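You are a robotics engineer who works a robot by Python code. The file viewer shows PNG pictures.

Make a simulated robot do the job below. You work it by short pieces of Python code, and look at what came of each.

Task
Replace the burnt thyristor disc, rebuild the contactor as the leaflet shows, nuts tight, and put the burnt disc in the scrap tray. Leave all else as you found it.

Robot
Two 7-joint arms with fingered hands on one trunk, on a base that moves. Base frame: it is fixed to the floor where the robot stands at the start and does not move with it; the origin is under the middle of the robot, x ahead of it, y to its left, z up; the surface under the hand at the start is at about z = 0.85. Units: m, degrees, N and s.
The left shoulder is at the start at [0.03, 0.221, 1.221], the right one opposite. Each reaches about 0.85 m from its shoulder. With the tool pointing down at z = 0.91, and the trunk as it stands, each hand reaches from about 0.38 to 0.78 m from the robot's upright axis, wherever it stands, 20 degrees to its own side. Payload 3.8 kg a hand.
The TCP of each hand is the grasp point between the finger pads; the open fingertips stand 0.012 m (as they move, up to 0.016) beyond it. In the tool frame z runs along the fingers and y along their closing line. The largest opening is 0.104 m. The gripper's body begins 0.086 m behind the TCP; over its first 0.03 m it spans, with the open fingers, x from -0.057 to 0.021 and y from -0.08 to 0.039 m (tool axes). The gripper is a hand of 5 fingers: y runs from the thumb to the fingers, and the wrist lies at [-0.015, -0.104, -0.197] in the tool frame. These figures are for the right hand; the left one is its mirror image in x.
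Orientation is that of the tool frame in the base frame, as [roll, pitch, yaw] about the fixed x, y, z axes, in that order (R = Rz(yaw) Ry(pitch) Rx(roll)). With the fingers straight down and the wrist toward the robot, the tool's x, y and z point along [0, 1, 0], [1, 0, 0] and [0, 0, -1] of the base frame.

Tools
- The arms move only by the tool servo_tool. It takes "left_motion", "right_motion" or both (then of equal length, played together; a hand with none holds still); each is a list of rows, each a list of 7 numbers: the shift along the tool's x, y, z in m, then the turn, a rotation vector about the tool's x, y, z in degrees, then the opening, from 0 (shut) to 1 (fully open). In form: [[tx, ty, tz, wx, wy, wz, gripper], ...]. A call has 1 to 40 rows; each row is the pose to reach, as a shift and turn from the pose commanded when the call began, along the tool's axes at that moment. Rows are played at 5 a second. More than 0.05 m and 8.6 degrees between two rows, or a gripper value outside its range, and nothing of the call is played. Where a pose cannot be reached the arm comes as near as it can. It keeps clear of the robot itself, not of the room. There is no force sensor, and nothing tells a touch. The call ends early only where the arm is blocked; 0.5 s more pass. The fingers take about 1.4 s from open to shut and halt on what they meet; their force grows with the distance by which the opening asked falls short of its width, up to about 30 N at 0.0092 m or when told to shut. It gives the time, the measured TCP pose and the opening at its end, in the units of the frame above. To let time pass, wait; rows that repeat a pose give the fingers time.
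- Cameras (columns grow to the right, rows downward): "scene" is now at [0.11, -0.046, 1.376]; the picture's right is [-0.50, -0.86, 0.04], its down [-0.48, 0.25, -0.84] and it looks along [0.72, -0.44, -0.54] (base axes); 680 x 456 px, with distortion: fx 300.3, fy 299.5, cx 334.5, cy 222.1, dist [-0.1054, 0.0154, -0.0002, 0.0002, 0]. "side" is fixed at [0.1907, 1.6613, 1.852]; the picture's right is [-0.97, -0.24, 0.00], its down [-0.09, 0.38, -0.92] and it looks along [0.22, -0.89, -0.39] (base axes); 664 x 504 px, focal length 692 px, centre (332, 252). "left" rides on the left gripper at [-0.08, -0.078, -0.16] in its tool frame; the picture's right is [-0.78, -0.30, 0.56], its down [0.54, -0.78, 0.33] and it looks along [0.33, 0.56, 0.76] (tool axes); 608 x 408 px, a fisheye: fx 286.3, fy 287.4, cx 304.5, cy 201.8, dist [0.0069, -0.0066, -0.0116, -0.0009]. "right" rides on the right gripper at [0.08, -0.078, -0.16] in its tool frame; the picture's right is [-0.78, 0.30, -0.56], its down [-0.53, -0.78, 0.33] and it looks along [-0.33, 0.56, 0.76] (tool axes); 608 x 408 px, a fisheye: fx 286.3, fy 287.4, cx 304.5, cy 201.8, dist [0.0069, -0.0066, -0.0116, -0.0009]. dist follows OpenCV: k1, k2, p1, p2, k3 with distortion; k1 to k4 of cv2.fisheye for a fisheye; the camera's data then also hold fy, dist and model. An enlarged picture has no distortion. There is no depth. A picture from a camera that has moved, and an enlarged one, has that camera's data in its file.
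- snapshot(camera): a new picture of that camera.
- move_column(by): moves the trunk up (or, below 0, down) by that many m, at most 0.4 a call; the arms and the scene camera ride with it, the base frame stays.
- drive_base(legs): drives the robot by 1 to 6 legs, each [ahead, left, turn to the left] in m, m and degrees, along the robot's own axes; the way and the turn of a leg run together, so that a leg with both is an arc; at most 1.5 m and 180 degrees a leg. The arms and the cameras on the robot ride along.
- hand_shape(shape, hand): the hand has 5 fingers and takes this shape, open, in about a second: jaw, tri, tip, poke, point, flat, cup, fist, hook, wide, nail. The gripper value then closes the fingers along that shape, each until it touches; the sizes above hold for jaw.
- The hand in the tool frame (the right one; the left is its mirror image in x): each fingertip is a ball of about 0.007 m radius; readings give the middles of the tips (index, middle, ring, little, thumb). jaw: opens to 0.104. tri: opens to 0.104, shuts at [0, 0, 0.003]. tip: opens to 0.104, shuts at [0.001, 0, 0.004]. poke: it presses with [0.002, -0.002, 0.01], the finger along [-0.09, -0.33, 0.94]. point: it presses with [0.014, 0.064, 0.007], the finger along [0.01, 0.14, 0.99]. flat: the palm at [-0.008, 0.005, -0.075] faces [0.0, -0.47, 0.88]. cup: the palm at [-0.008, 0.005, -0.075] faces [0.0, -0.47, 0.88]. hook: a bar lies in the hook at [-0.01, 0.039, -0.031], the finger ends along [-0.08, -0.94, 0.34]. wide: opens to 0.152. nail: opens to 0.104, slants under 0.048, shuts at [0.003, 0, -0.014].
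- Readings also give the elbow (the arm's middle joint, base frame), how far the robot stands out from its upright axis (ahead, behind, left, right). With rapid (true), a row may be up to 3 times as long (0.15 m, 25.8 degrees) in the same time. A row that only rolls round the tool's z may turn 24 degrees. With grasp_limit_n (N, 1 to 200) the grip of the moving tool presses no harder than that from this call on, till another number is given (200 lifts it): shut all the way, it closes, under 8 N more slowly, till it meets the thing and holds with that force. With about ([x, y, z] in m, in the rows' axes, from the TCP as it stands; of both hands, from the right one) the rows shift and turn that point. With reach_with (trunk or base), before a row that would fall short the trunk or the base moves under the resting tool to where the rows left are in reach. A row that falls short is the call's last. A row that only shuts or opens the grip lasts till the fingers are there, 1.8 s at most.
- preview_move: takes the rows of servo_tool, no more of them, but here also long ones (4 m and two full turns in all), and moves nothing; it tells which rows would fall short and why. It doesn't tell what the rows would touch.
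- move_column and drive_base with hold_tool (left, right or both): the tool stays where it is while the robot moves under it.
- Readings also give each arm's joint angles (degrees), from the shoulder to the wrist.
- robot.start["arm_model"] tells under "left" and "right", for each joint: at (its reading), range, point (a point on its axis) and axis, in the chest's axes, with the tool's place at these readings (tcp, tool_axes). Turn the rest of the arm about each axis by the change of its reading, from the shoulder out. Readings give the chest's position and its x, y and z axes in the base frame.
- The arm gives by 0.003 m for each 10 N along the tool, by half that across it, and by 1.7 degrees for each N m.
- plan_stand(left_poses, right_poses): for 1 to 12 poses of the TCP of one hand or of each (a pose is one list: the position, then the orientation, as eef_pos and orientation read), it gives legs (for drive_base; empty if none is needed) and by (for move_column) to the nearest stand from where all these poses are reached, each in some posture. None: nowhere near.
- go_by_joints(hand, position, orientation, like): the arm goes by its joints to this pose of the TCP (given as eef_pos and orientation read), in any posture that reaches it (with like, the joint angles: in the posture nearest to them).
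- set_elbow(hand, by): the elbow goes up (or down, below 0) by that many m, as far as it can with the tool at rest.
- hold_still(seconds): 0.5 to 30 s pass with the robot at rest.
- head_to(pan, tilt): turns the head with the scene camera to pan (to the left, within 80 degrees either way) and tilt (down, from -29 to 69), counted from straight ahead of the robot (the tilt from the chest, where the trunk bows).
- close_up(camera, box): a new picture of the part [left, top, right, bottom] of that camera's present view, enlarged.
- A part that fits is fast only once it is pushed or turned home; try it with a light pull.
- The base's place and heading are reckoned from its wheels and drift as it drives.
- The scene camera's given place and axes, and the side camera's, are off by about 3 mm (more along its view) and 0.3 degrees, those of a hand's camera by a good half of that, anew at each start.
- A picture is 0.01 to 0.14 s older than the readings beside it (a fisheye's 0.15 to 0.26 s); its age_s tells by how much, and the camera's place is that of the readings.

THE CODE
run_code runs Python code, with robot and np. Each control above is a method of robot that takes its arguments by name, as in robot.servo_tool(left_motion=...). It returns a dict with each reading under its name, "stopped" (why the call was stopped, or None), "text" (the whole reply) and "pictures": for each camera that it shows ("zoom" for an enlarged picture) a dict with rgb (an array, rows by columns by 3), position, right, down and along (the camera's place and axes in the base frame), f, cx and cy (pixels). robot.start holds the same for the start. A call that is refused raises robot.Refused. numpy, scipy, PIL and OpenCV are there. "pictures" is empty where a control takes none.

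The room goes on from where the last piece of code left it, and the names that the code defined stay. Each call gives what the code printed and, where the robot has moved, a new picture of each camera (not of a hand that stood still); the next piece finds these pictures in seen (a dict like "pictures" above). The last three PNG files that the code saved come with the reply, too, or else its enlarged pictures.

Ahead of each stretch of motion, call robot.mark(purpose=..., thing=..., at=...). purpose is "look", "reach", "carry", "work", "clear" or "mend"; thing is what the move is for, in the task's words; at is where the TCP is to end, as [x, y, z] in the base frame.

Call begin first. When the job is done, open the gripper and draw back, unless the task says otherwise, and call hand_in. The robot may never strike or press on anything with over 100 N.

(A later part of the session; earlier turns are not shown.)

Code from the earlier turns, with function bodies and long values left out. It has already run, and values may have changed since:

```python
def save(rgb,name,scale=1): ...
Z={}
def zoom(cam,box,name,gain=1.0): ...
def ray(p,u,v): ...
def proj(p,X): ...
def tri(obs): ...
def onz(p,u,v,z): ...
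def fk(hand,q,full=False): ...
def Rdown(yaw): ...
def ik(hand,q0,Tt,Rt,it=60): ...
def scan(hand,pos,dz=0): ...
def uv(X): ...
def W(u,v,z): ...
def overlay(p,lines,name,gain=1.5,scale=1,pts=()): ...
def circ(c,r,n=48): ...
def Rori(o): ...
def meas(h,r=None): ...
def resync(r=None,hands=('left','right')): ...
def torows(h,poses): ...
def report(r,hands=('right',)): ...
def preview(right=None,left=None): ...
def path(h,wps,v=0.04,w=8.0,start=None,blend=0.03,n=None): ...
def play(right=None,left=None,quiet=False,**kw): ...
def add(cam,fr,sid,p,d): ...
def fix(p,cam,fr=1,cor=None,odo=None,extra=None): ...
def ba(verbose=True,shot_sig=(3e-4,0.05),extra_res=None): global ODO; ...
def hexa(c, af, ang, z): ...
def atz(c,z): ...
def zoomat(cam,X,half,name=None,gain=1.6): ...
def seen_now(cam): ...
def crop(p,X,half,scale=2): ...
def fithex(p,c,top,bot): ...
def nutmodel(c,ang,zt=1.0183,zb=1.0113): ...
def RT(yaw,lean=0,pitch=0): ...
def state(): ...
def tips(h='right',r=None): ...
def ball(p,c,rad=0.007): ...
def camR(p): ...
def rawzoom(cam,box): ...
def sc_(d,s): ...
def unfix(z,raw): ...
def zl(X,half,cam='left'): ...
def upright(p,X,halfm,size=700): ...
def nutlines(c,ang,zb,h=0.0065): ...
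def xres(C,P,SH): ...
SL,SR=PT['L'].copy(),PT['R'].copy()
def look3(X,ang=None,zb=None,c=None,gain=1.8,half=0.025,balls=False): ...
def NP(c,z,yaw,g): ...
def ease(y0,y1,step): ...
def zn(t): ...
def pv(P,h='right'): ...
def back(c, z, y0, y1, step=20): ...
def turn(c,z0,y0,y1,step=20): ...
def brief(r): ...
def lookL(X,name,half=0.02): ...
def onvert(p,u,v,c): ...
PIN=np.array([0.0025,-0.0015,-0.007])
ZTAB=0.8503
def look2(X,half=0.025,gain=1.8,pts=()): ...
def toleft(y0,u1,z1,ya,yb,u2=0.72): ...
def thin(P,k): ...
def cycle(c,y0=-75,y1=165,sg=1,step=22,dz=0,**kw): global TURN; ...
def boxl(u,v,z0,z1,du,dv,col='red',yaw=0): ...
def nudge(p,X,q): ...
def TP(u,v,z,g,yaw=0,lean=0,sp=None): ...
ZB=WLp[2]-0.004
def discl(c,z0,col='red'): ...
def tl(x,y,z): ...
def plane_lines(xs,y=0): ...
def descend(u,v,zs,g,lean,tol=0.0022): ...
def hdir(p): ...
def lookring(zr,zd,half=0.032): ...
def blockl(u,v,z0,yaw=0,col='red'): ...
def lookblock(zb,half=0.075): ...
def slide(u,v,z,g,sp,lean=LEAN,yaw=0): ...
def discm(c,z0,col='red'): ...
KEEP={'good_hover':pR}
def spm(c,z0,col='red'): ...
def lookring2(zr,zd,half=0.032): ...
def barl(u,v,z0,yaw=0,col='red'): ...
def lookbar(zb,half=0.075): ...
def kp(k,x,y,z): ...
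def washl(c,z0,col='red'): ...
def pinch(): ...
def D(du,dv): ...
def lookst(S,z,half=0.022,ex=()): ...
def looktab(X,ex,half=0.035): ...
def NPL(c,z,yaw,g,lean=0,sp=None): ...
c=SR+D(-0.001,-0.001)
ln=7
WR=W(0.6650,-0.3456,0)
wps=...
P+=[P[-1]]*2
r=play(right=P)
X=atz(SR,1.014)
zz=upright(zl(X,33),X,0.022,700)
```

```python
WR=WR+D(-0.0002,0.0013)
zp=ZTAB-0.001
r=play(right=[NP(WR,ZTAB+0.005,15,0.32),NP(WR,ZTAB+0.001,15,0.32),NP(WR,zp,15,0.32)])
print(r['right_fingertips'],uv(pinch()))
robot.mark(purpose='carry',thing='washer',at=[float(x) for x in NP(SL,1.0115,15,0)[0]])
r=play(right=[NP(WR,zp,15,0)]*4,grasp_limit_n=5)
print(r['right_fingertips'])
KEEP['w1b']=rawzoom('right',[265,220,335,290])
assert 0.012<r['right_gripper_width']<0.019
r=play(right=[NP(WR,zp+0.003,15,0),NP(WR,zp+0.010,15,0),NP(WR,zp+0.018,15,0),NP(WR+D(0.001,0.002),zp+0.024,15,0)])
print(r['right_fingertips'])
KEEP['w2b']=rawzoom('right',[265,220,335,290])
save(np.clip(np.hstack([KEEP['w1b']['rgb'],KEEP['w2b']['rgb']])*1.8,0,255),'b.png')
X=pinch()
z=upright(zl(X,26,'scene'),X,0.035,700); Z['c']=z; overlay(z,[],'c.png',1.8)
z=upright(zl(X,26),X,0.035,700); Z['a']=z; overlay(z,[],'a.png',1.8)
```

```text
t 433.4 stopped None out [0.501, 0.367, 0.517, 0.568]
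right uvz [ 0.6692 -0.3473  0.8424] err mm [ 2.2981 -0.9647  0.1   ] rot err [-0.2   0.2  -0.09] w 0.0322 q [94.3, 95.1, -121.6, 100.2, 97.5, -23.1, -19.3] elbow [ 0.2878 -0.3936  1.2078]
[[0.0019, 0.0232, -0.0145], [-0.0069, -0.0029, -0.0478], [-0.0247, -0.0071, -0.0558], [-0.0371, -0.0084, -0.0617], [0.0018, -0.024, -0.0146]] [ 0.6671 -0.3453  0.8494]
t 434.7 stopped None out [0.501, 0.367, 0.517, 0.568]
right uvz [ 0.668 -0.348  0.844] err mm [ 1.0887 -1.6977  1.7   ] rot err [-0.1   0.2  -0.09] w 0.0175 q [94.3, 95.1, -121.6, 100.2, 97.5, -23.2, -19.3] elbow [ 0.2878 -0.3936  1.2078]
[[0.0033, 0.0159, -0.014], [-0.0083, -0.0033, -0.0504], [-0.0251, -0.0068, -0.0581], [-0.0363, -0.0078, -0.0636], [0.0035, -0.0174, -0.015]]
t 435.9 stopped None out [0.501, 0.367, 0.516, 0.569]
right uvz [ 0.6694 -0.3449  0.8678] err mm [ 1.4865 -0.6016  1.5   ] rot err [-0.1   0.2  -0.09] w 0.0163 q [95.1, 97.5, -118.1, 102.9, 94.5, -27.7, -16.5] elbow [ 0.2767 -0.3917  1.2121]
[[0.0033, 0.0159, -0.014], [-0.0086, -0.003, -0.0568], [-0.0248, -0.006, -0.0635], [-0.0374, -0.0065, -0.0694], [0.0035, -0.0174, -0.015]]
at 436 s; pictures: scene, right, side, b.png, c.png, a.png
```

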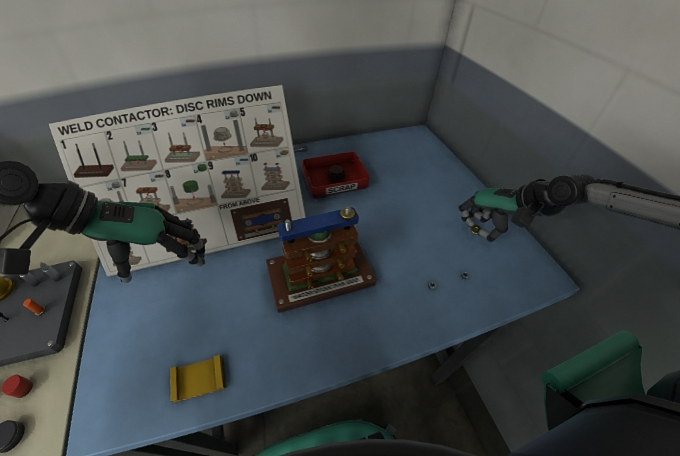

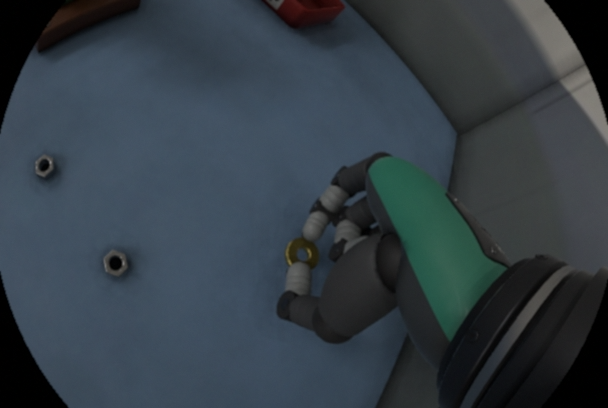

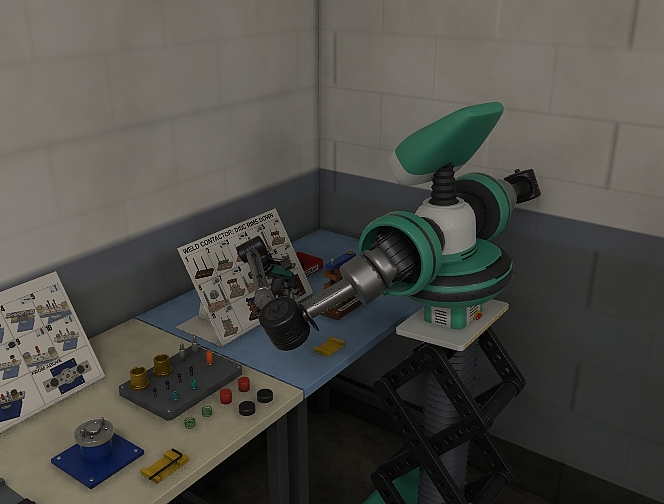

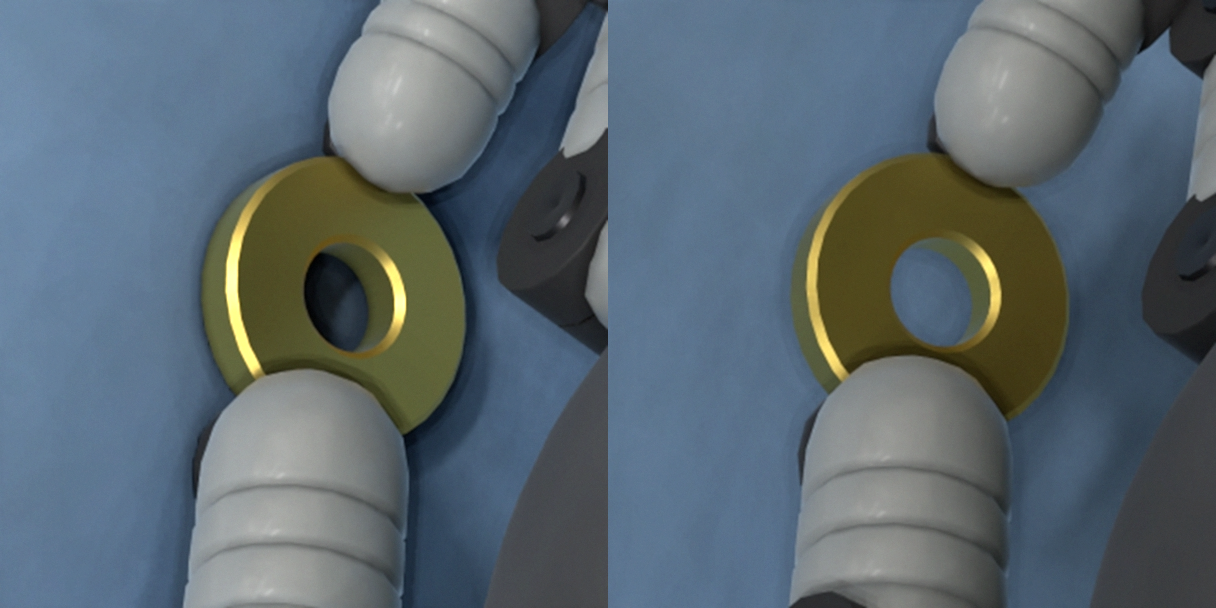

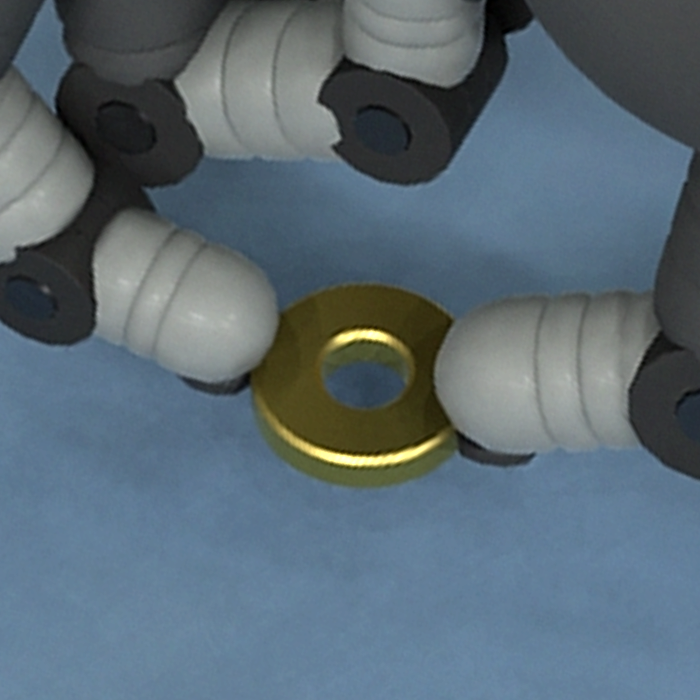

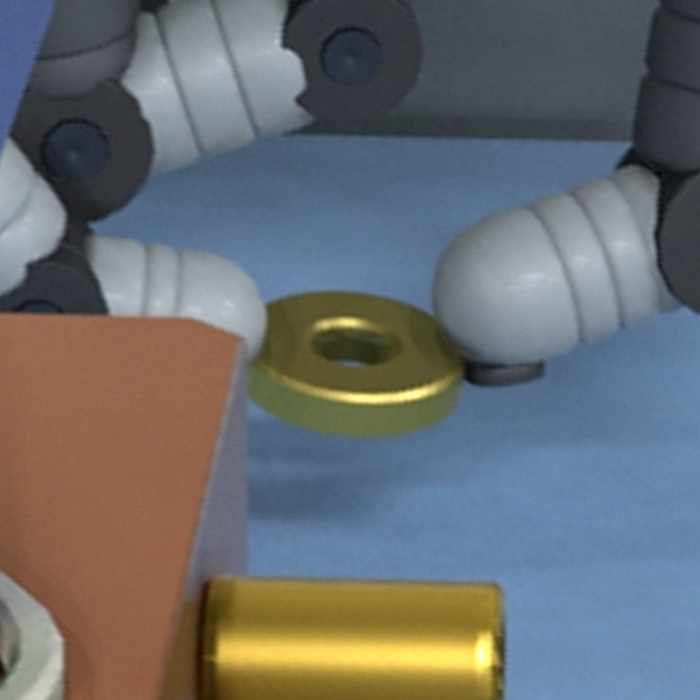

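```python
c=SL+D(-0.001,0.0003); ln=9
wps=[NPL(W(0.69,-0.29,0),0.885,15,0,0,0.016),NPL(W(0.725,-0.19,0),0.895,15,0,0,0.02),NPL(W(0.725,-0.16,0),0.93,15,0,1,0.02),NPL(W(0.72,-0.11,0),1.02,15,0,4,0.022),NPL(W(0.705,-0.06,0),1.045,15,0,ln,0.02),NPL(c+D(0.003,-0.006),1.043,15,0,ln,0.02),NPL(c,1.032,15,0,ln,0.007)]
P=path('right',wps); P+=[P[-1]]*2; print(len(P),pv(P))
r=play(right=P[:8])
KEEP['w3b']=rawzoom('right',[265,220,335,290])
def wcen(p):
    im=p['rgb'].astype(float); m=(im[...,0]>1.6*im[...,2])&(im[...,0]>25); ys,xs=np.nonzero(m); return np.array([xs.mean(),ys.mean(),m.sum()])
a,b=wcen(KEEP['w2b']),wcen(KEEP['w3b']); print(a,b)
if np.linalg.norm(a[:2]-b[:2])<4 and r['right_gripper_width']>0.014:
    r=play(right=P[8:]); print(r['right_fingertips'])
    lookst(SL,1.028,ex=washl(SL,1.030))
else:
    save(np.clip(np.hstack([KEEP['w2b']['rgb'],KEEP['w3b']['rgb']])*1.8,0,255),'b.png')
```

```text
30 every row is in reach
t 438.2 stopped None out [0.515, 0.367, 0.516, 0.575]
right uvz [ 0.7185 -0.2225  0.8852] err mm [2.1393 0.2666 0.2701] rot err [-0.1   0.2  -0.09] w 0.0163 q [92.4, 84.1, -113.1, 111.9, 64.1, -32.3, 25.4] elbow [ 0.3491 -0.39    1.2124]
[  328.2843   273.6167 38676.    ] [  328.8766   274.9353 39320.    ]
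t 442.6 stopped None out [0.501, 0.367, 0.515, 0.505]
right uvz [0.6781 0.0564 1.0243] err mm [ 1.2767 -0.4604 -0.3951] rot err [0.17 0.   0.21] w 0.0154 q [106.5, 54.5, -104.1, 131.4, 60.7, -59.8, 74.7] elbow [ 0.4807 -0.3213  1.2601]
[[0.003, 0.015, -0.0124], [-0.0086, -0.003, -0.0568], [-0.0248, -0.0052, -0.0644], [-0.0374, -0.0065, -0.0694], [0.0024, -0.0169, -0.0151]]
at 443 s; pictures: scene, right, side, a.png, b.png, c.png
```

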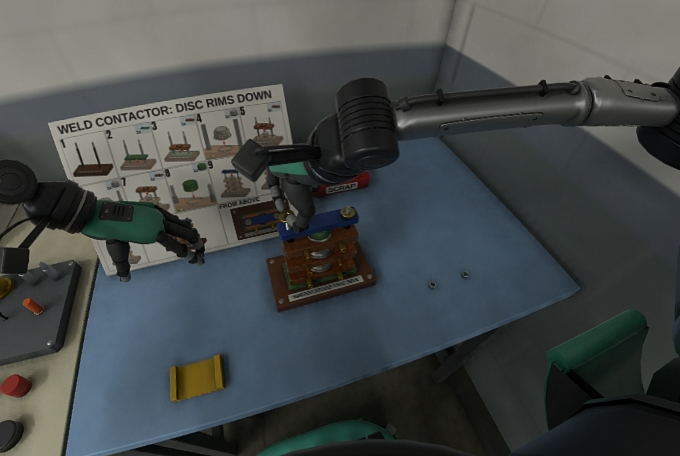

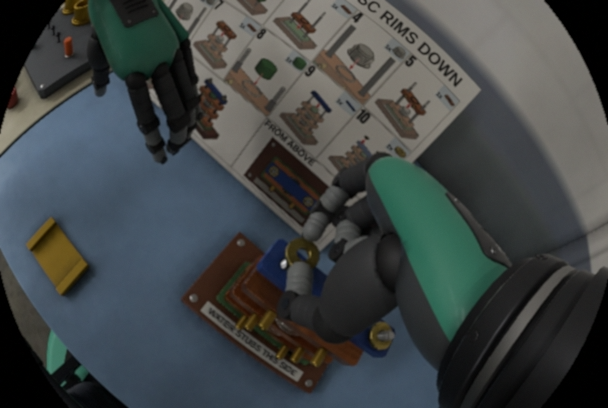

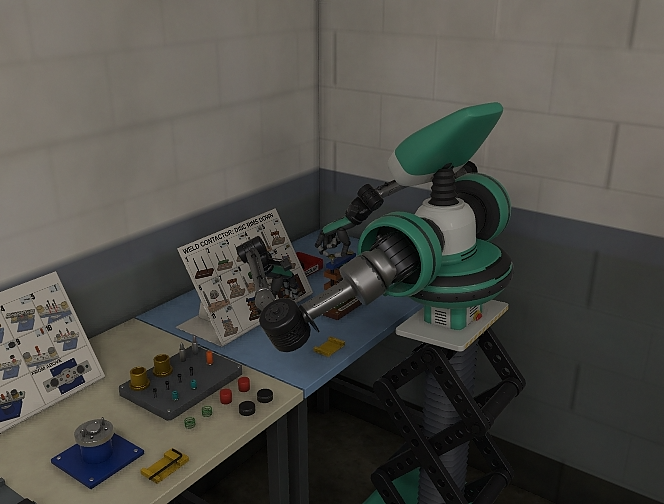

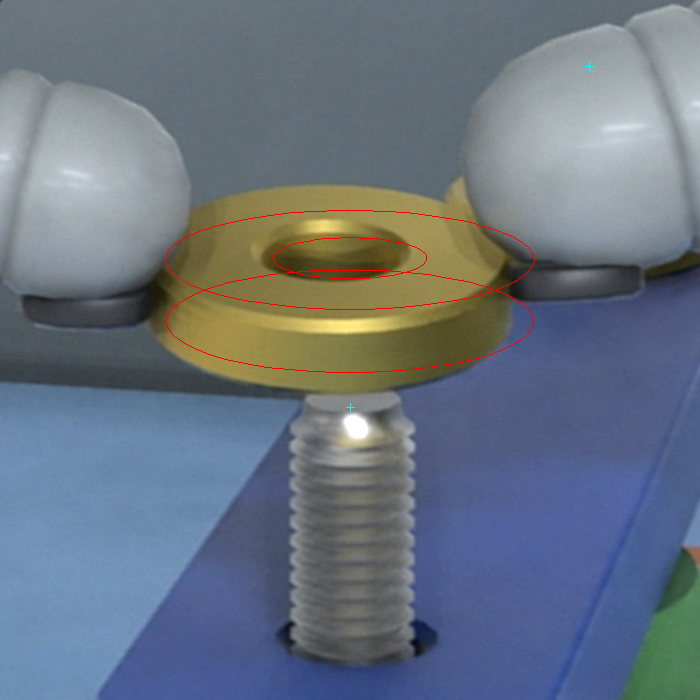

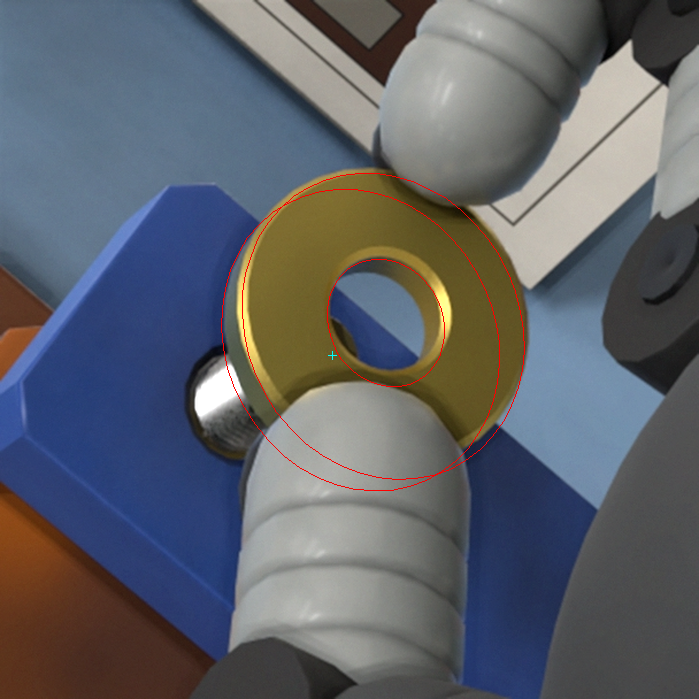

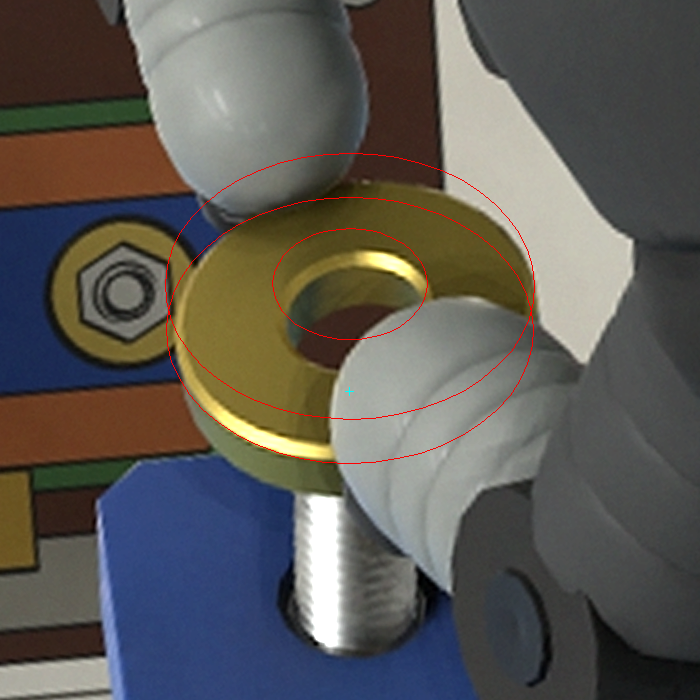

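```python
c=c+D(-0.0012,0.0002)
P=[NPL(c,1.031,15,0,10),NPL(c,1.030,15,0,11)]
P+=path('right',[NPL(c,1.021,15,0,11,0.003),NPL(c,1.0125,15,0,10,0.005)],start=P[-1]); P+=[P[-1]]
r=play(right=P)
print(r['right_fingertips'])
lookst(SL,1.016,ex=washl(SL,ZB))
```

```text
t 444.6 stopped None out [0.501, 0.367, 0.515, 0.508]
right uvz [0.6766 0.0573 1.0044] err mm [ 1.0408  0.112  -0.7722] rot err [-0.04  0.    0.21] w 0.0159 q [103.5, 55.1, -105.1, 131.5, 56.7, -57.6, 76.1] elbow [ 0.4787 -0.3233  1.2459]
[[0.0035, 0.0154, -0.014], [-0.0086, -0.003, -0.0568], [-0.0248, -0.0052, -0.0644], [-0.0374, -0.0065, -0.0694], [0.0024, -0.0169, -0.0151]]
at 445 s; pictures: scene, right, side, a.png, b.png, c.png
```

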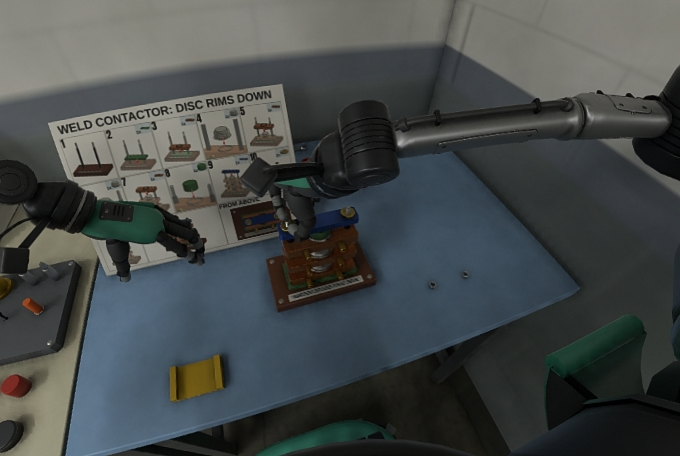

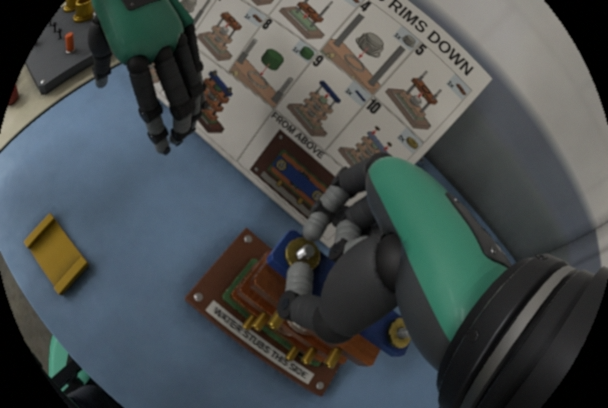

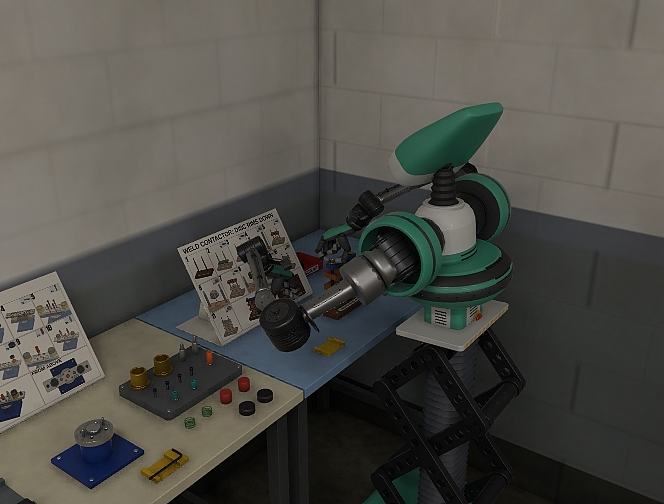

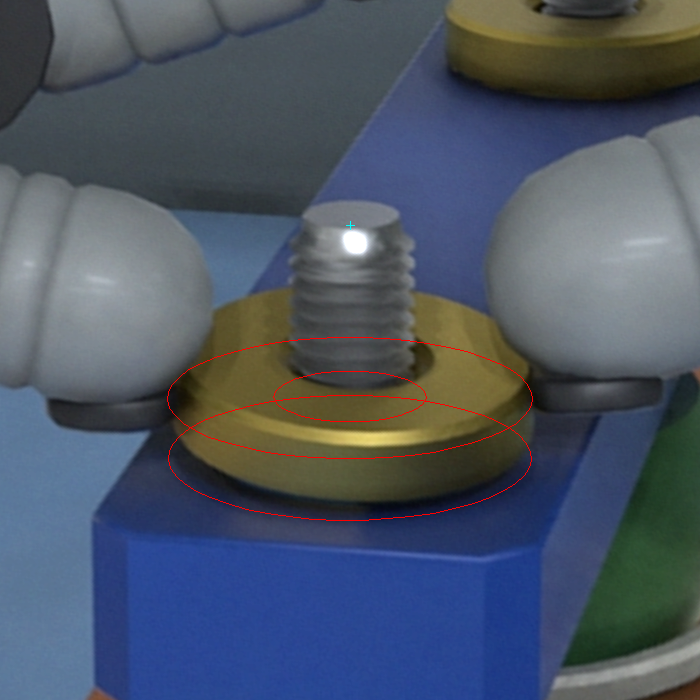

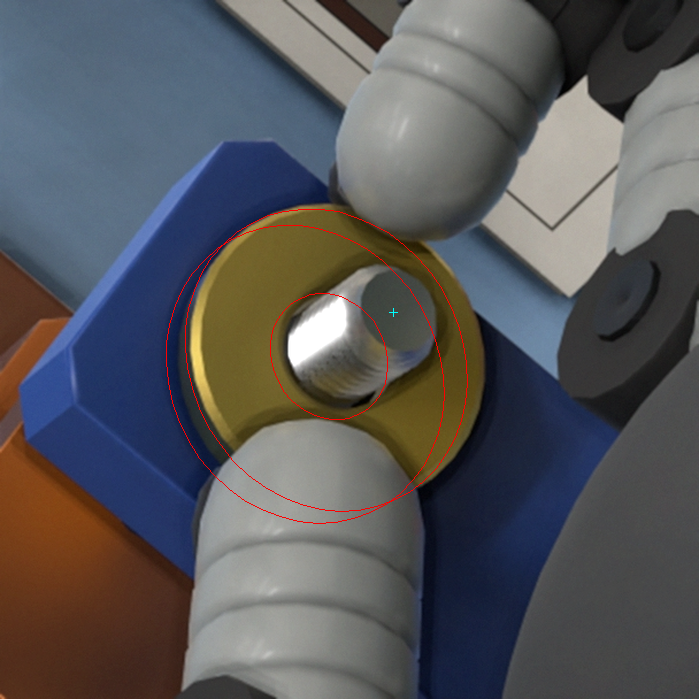

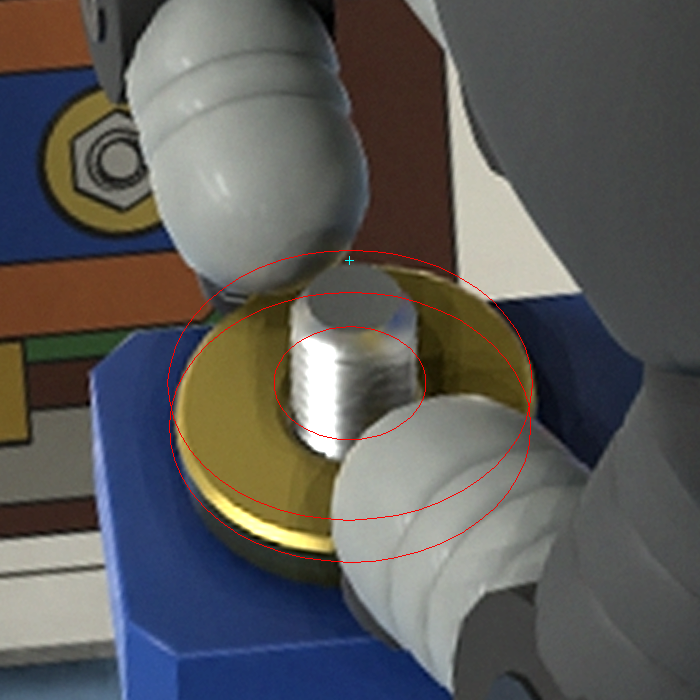

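```python
robot.mark(purpose='clear',thing='washer',at=[float(x) for x in NPL(c,1.04,15,0,4)[0]])
P=[NPL(c,1.0115,15,0,9),NPL(c,1.0115,15,0.31,9),NPL(c,1.0115,15,0.31,9)]
P+=path('right',[NPL(c+D(0.002,-0.002),1.037,15,0.31,5,0.016)],start=P[-1])
N1=W(0.5825,-0.1897,0); y1=32
wps=[NPL(W(0.705,-0.03,0),1.048,17,0.26,2),NPL(W(0.715,-0.12,0),1.02,20,0.22,0),NP(W(0.70,-0.17,0),0.93,25,0.2),NP(N1+D(0.02,0.002),0.895,y1,0.2),NP(N1,ZTAB+0.028,y1,0.2)+(0.025,),NP(N1,ZTAB+0.011,y1,0.2)+(0.012,)]
P2=path('right',wps,start=P[-1]); P2+=[P2[-1]]*2; print(len(P+P2),pv(P+P2))
r=play(right=P,quiet=True)
robot.mark(purpose='reach',thing='nut',at=[float(x) for x in NP(N1,ZTAB,y1,0)[0]])
r=play(right=P2)
print(r['right_fingertips'],uv(pinch()))
def looktab2(X,ex,half=0.025):
    z=zoomat('right',X,36); Z['b']=z; overlay(z,ex,'b.png',1.6,scale=1.3)
    z=upright(zl(X,22,'scene'),X,half,700); Z['c']=z; overlay(z,ex,'c.png',1.8)
    z=upright(zl(X,22),X,half,700); Z['a']=z; overlay(z,ex,'a.png',1.8)
looktab2(atz(N1,ZTAB+0.006),nutlines(pinch(),y1,ZTAB))
```

```text
22 every row is in reach
t 450.3 stopped None out [0.501, 0.367, 0.516, 0.581]
right uvz [ 0.586  -0.1926  0.8538] err mm [ 0.8832 -1.6108 -0.5   ] rot err [ 0.1  -0.3   0.21] w 0.0223 q [89.6, 102.6, -121.3, 129.8, 64.8, -26.0, 1.8] elbow [ 0.2507 -0.3898  1.2111]
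[[0.0033, 0.0186, -0.0144], [-0.0093, -0.0044, -0.0479], [-0.0255, -0.0068, -0.0557], [-0.0356, -0.0077, -0.0619], [0.0018, -0.0193, -0.0146]] [ 0.5834 -0.1913  0.8608]
at 450 s; pictures: scene, right, side, b.png, c.png, a.png
```

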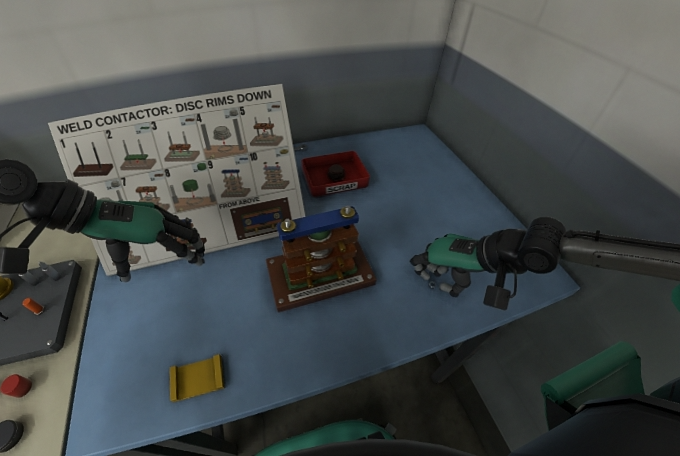

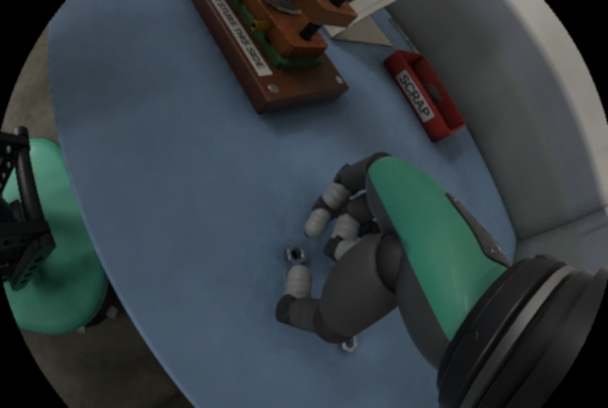

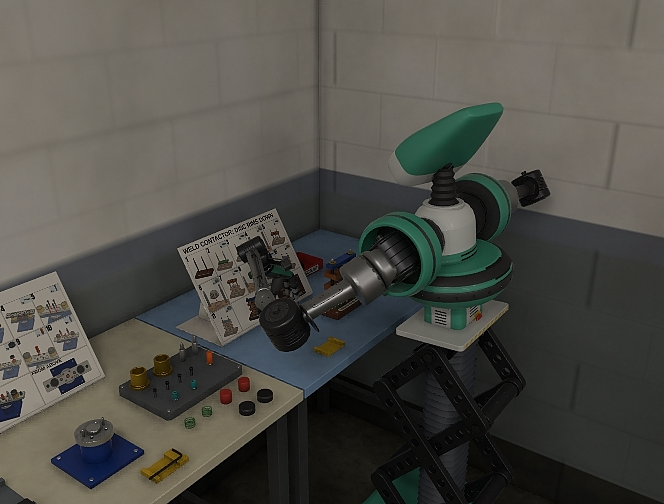

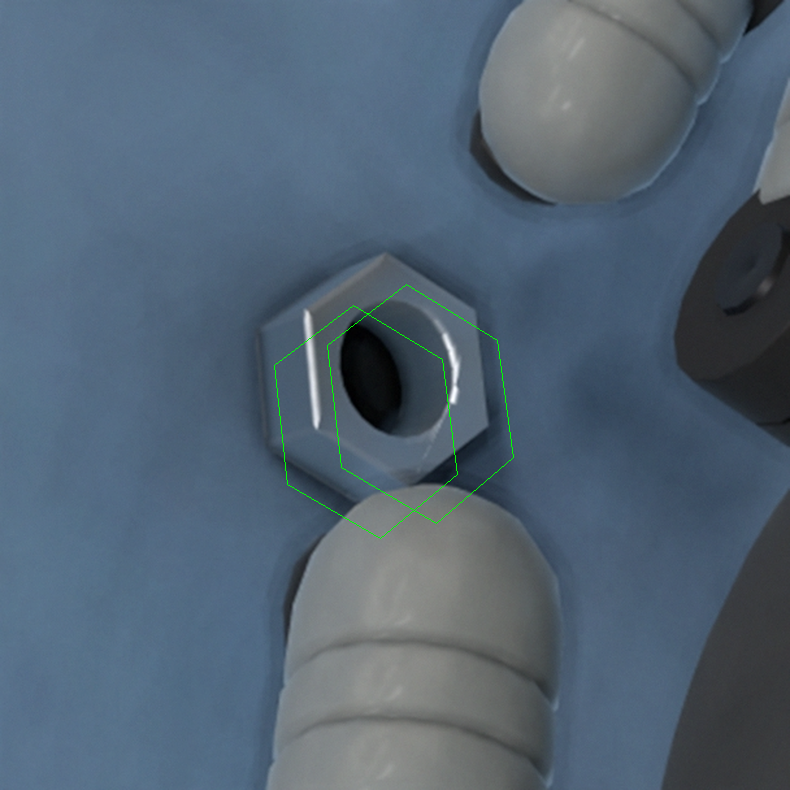

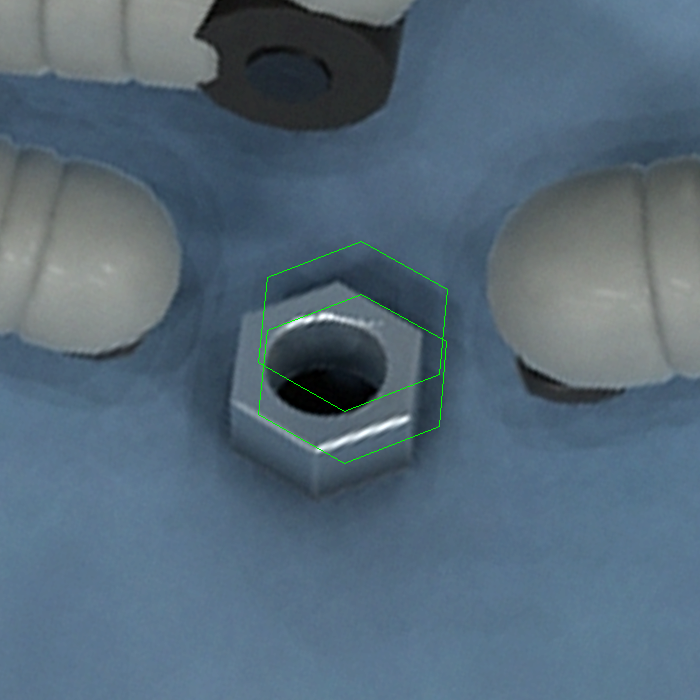

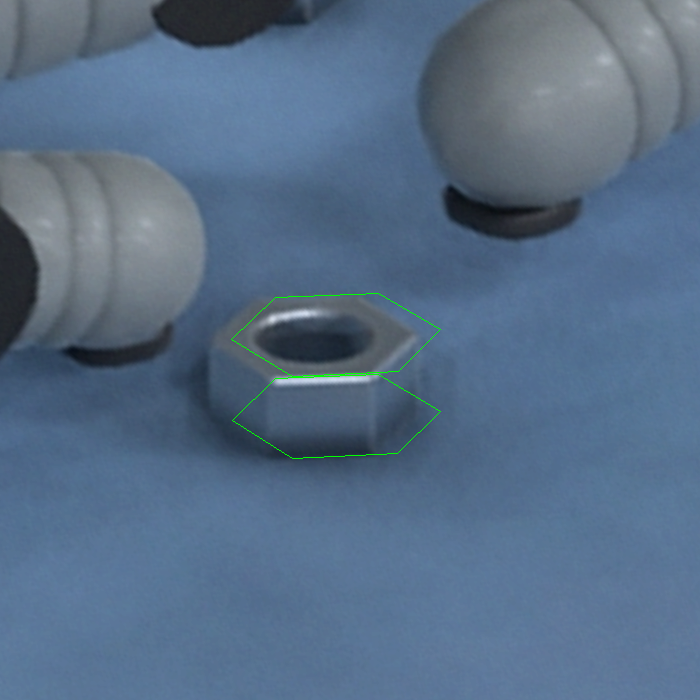

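```python
def relnut(obs):
    # obs: {cam key: (index px, thumb px, thing px)}; each camera is nudged on the mid of the tips, then the thing is triangulated
    T=tips(); mid=(T[0]+T[4])/2; p,R=meas('right'); O={}
    for k,(pi,pt,pn) in obs.items():
        z=Z[k]; e=(np.array(pi)-proj(z,T[0])[0]+np.array(pt)-proj(z,T[4])[0])/2
        print(k,'tips res',(np.array(pi)-proj(z,T[0])[0]-e).round(1),'shift',e.round(1))
        O[k]=(nudge(z,mid,proj(z,mid)[0]+e),*pn)
    import itertools
    for ks in list(itertools.combinations(O,2))+[tuple(O)]:
        X,res=tri([O[k] for k in ks]); print(ks,'tool',((R.T@(X-p))*1000).round(1),'z',X[2].round(4),res)
relnut({'a':((118,243),(528,100),(313,337)),'c':((82,257),(598,275),(327.5,366)),'b':((588/1.3,95/1.3),(425/1.3,618/1.3),(397/1.3,368/1.3))})
T=tips()
for k in 'abc': overlay(Z[k],[ball(Z[k],T[0],0.0066),ball(Z[k],T[4],0.0076)],k+'.png',1.8)
```

```text
a tips res [6.8 0.8] shift [  3.2 -23. ]
c tips res [11.1 -0.2] shift [ 3.  35.5]
b tips res [ 0.9 16. ] shift [-14.9  -7.7]
('a', 'c') tool [ 2.1  0.6 -1.4] z 0.8552 [0.0001, 0.0001]
('a', 'b') tool [ 2.5  0.6 -1.5] z 0.8552 [0.0002, 0.0002]
('c', 'b') tool [ 2.6  0.5 -1.8] z 0.8556 [0.0003, 0.0003]
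('a', 'c', 'b') tool [ 2.3  0.6 -1.5] z 0.8553 [0.0001, 0.0002, 0.0003]
at 450 s; pictures: a.png, b.png, c.png
```

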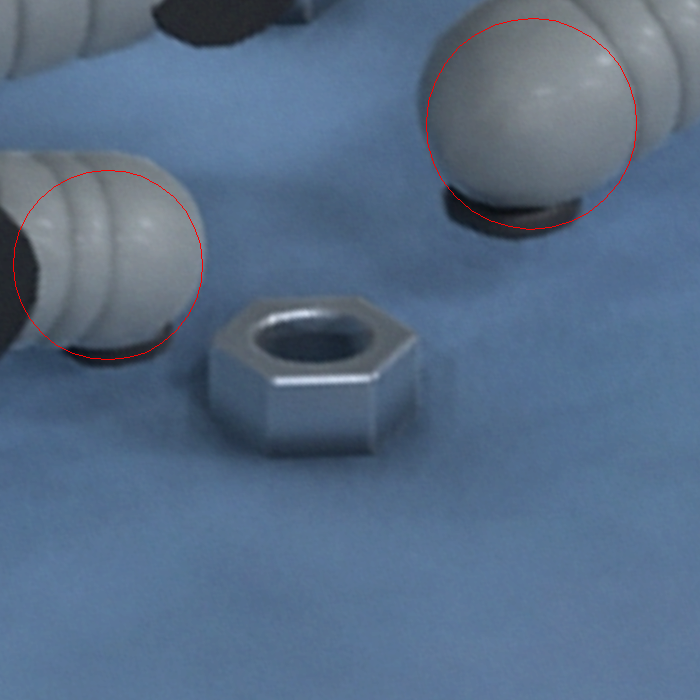

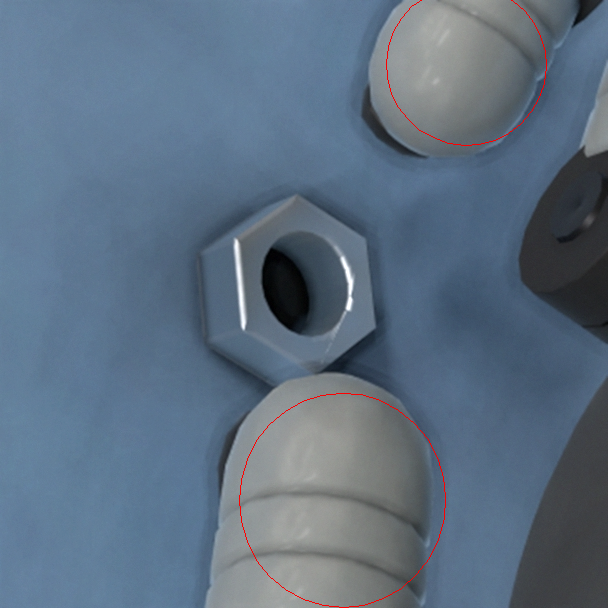

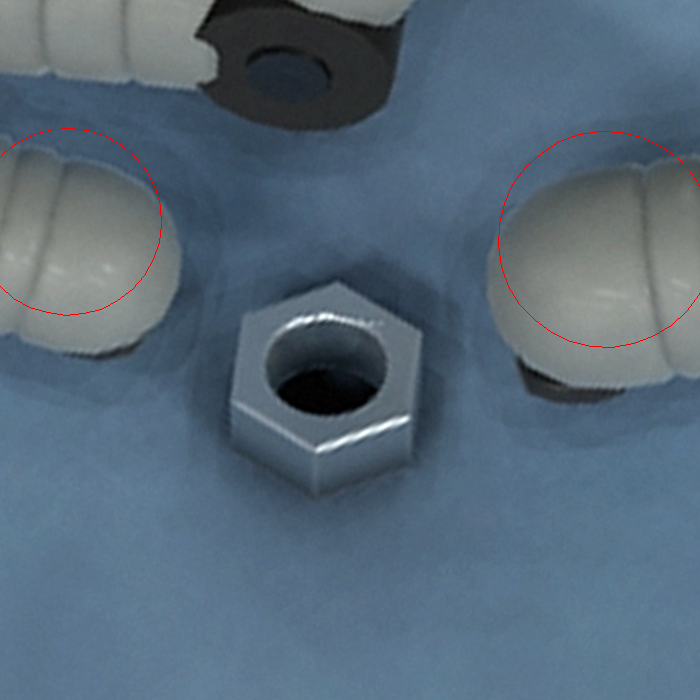

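```python
N1=N1+D(0.0009,0.0002); zp=ZTAB-0.0005
r=play(right=[NP(N1,ZTAB+0.006,y1,0.2),NP(N1,ZTAB+0.0015,y1,0.2),NP(N1,zp,y1,0.2)])
print(r['right_fingertips'],uv(pinch()))
robot.mark(purpose='carry',thing='nut',at=[float(x) for x in NP(SL,1.0185,30,0)[0]])
r=play(right=[NP(N1,zp,y1,0)]*4,grasp_limit_n=6)
print(r['right_fingertips'])
KEEP['n1']=rawzoom('right',[275,225,330,280])
assert 0.005<r['right_gripper_width']<0.014
r=play(right=[NP(N1,zp+0.003,y1,0),NP(N1,zp+0.010,y1,0),NP(N1+D(0.001,0),zp+0.018,y1,0),NP(N1+D(0.004,0),zp+0.024,y1,0)])
print(r['right_fingertips'])
X=pinch()+np.array([0,0,0.004]); looktab2(X,nutlines(pinch(),y1,pinch()[2]))
KEEP['n2']=rawzoom('right',[275,225,330,280])
save(np.clip(np.hstack([KEEP['n1']['rgb'],KEEP['n2']['rgb']])*1.8,0,255),'b.png')
```

```text
t 451.4 stopped None out [0.501, 0.367, 0.516, 0.581]
right uvz [ 0.5887 -0.1909  0.8424] err mm [ 2.7308 -0.096  -0.4   ] rot err [ 0.   -0.3   0.21] w 0.0225 q [89.1, 100.7, -122.6, 128.3, 62.4, -24.0, 4.0] elbow [ 0.2576 -0.387   1.2105]
[[0.0026, 0.017, -0.0142], [-0.0093, -0.0044, -0.0479], [-0.0255, -0.0068, -0.0557], [-0.0356, -0.0077, -0.0619], [0.0018, -0.0193, -0.0146]] [ 0.5861 -0.1896  0.8494]
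t 452.9 stopped None out [0.501, 0.367, 0.516, 0.581]
right uvz [ 0.5869 -0.1917  0.8434] err mm [ 0.891  -0.8803  0.6   ] rot err [ 0.   -0.2   0.11] w 0.0093 q [89.0, 100.9, -122.6, 128.4, 62.5, -24.0, 3.8] elbow [ 0.2587 -0.3918  1.213 ]
[[0.0026, 0.0107, -0.0142], [-0.0096, -0.0036, -0.0528], [-0.0249, -0.0072, -0.0614], [-0.035, -0.0083, -0.067], [0.0025, -0.0136, -0.0147]]
t 454.1 stopped None out [0.501, 0.367, 0.516, 0.58]
right uvz [ 0.5917 -0.191   0.8659] err mm [ 1.6851 -0.1411 -0.9   ] rot err [ 0.1  -0.2   0.21] w 0.0083 q [89.3, 103.0, -118.5, 130.6, 67.4, -28.0, 0.6] elbow [ 0.248  -0.3911  1.213 ]
[[0.0043, 0.01, -0.0135], [-0.009, -0.0021, -0.058], [-0.0254, -0.0049, -0.0648], [-0.0368, -0.0059, -0.0697], [0.0024, -0.0135, -0.0145]]
at 454 s; pictures: scene, right, side, c.png, a.png, b.png
```

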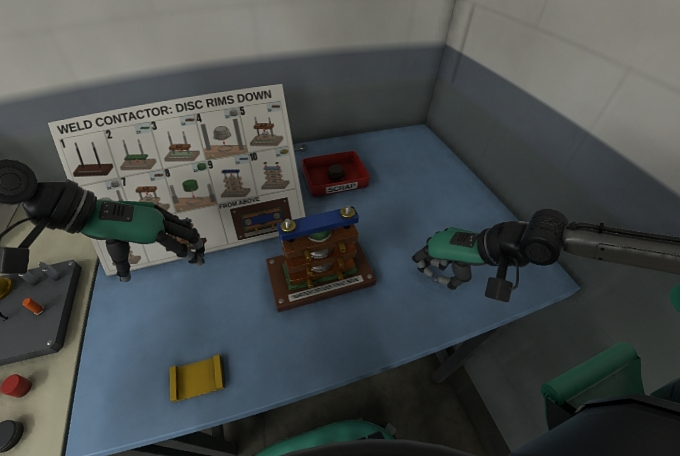

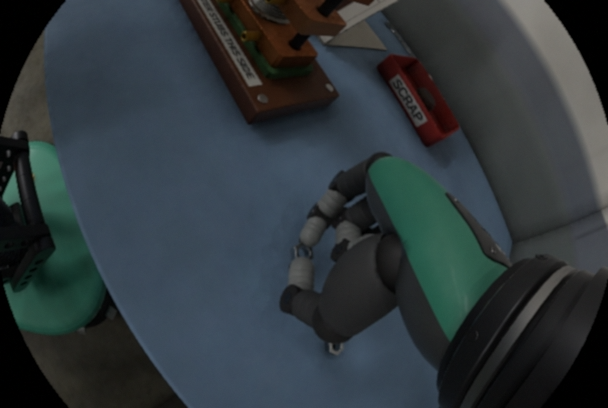

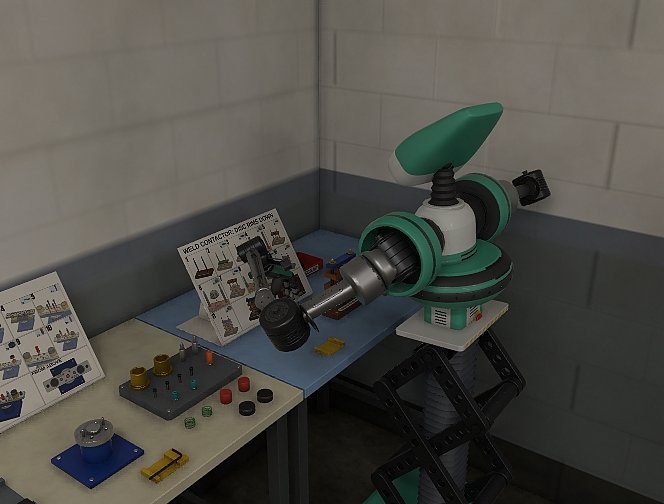

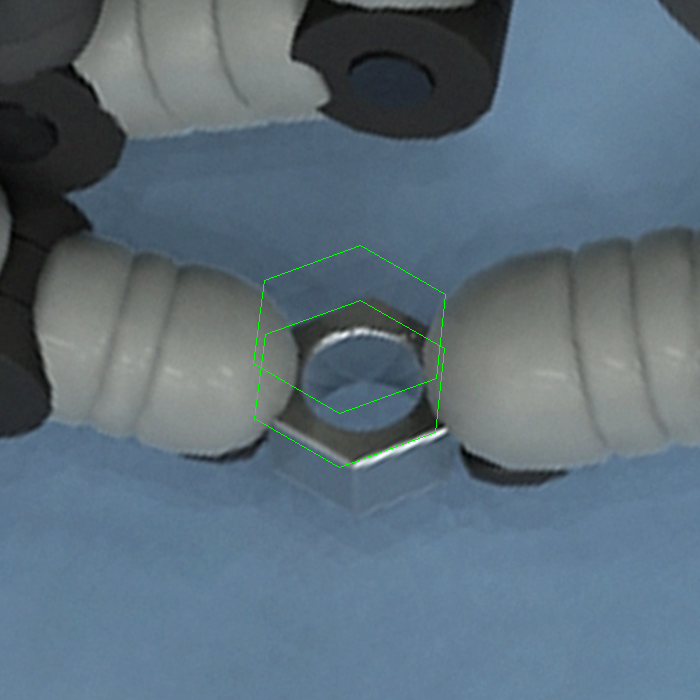

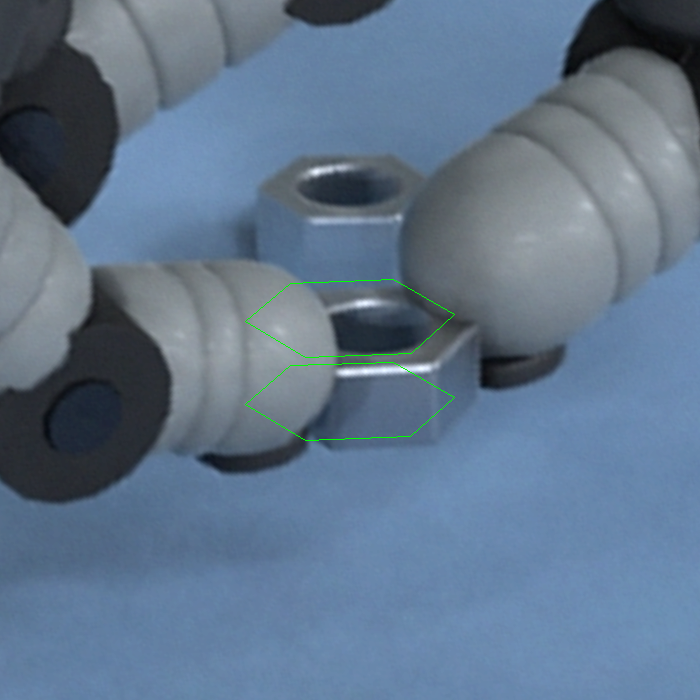

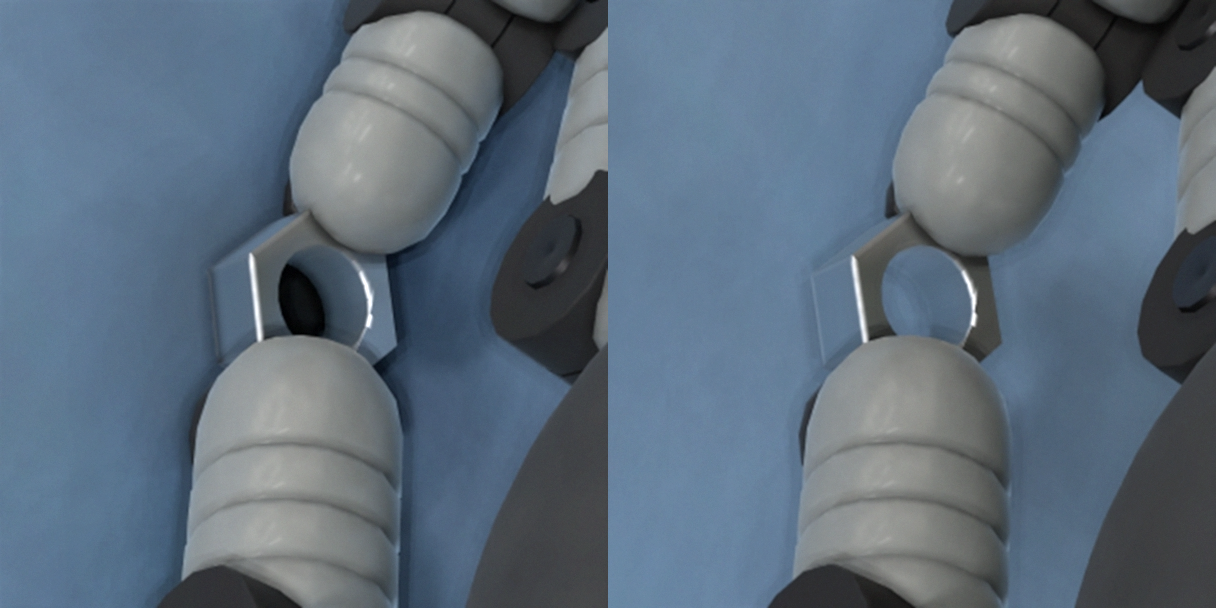

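```python
c=SL+D(-0.0012,0.0); yN=15
wps=[NP(W(0.64,-0.18,0),0.89,30,0)+(0.022,),NP(W(0.715,-0.16,0),0.925,25,0)+(0.028,),NP(W(0.72,-0.11,0),1.02,20,0)+(0.028,),NP(W(0.705,-0.06,0),1.045,17,0)+(0.025,),NP(c+D(0.003,-0.006),1.043,yN,0)+(0.025,),NP(c,1.029,yN,0)+(0.008,)]
P=path('right',wps); P+=[P[-1]]*2; print(len(P),pv(P))
r=play(right=P)
print(r['right_fingertips'])
lookst(SL,1.027,half=0.018,ex=nutlines(SL,yN,1.029))
```

```text
22 every row is in reach
t 458.6 stopped None out [0.501, 0.367, 0.516, 0.482]
right uvz [0.6782 0.0552 1.0212] err mm [ 1.2879 -0.3337 -0.8   ] rot err [0.1  0.   0.01] w 0.0079 q [104.9, 49.2, -102.0, 131.1, 57.4, -69.6, 74.7] elbow [ 0.4989 -0.3042  1.2622]
[[0.0043, 0.01, -0.0135], [-0.009, -0.0021, -0.058], [-0.0245, -0.0049, -0.0656], [-0.0367, -0.0061, -0.0709], [0.0029, -0.0137, -0.0152]]
at 459 s; pictures: scene, right, side, a.png, b.png, c.png
```

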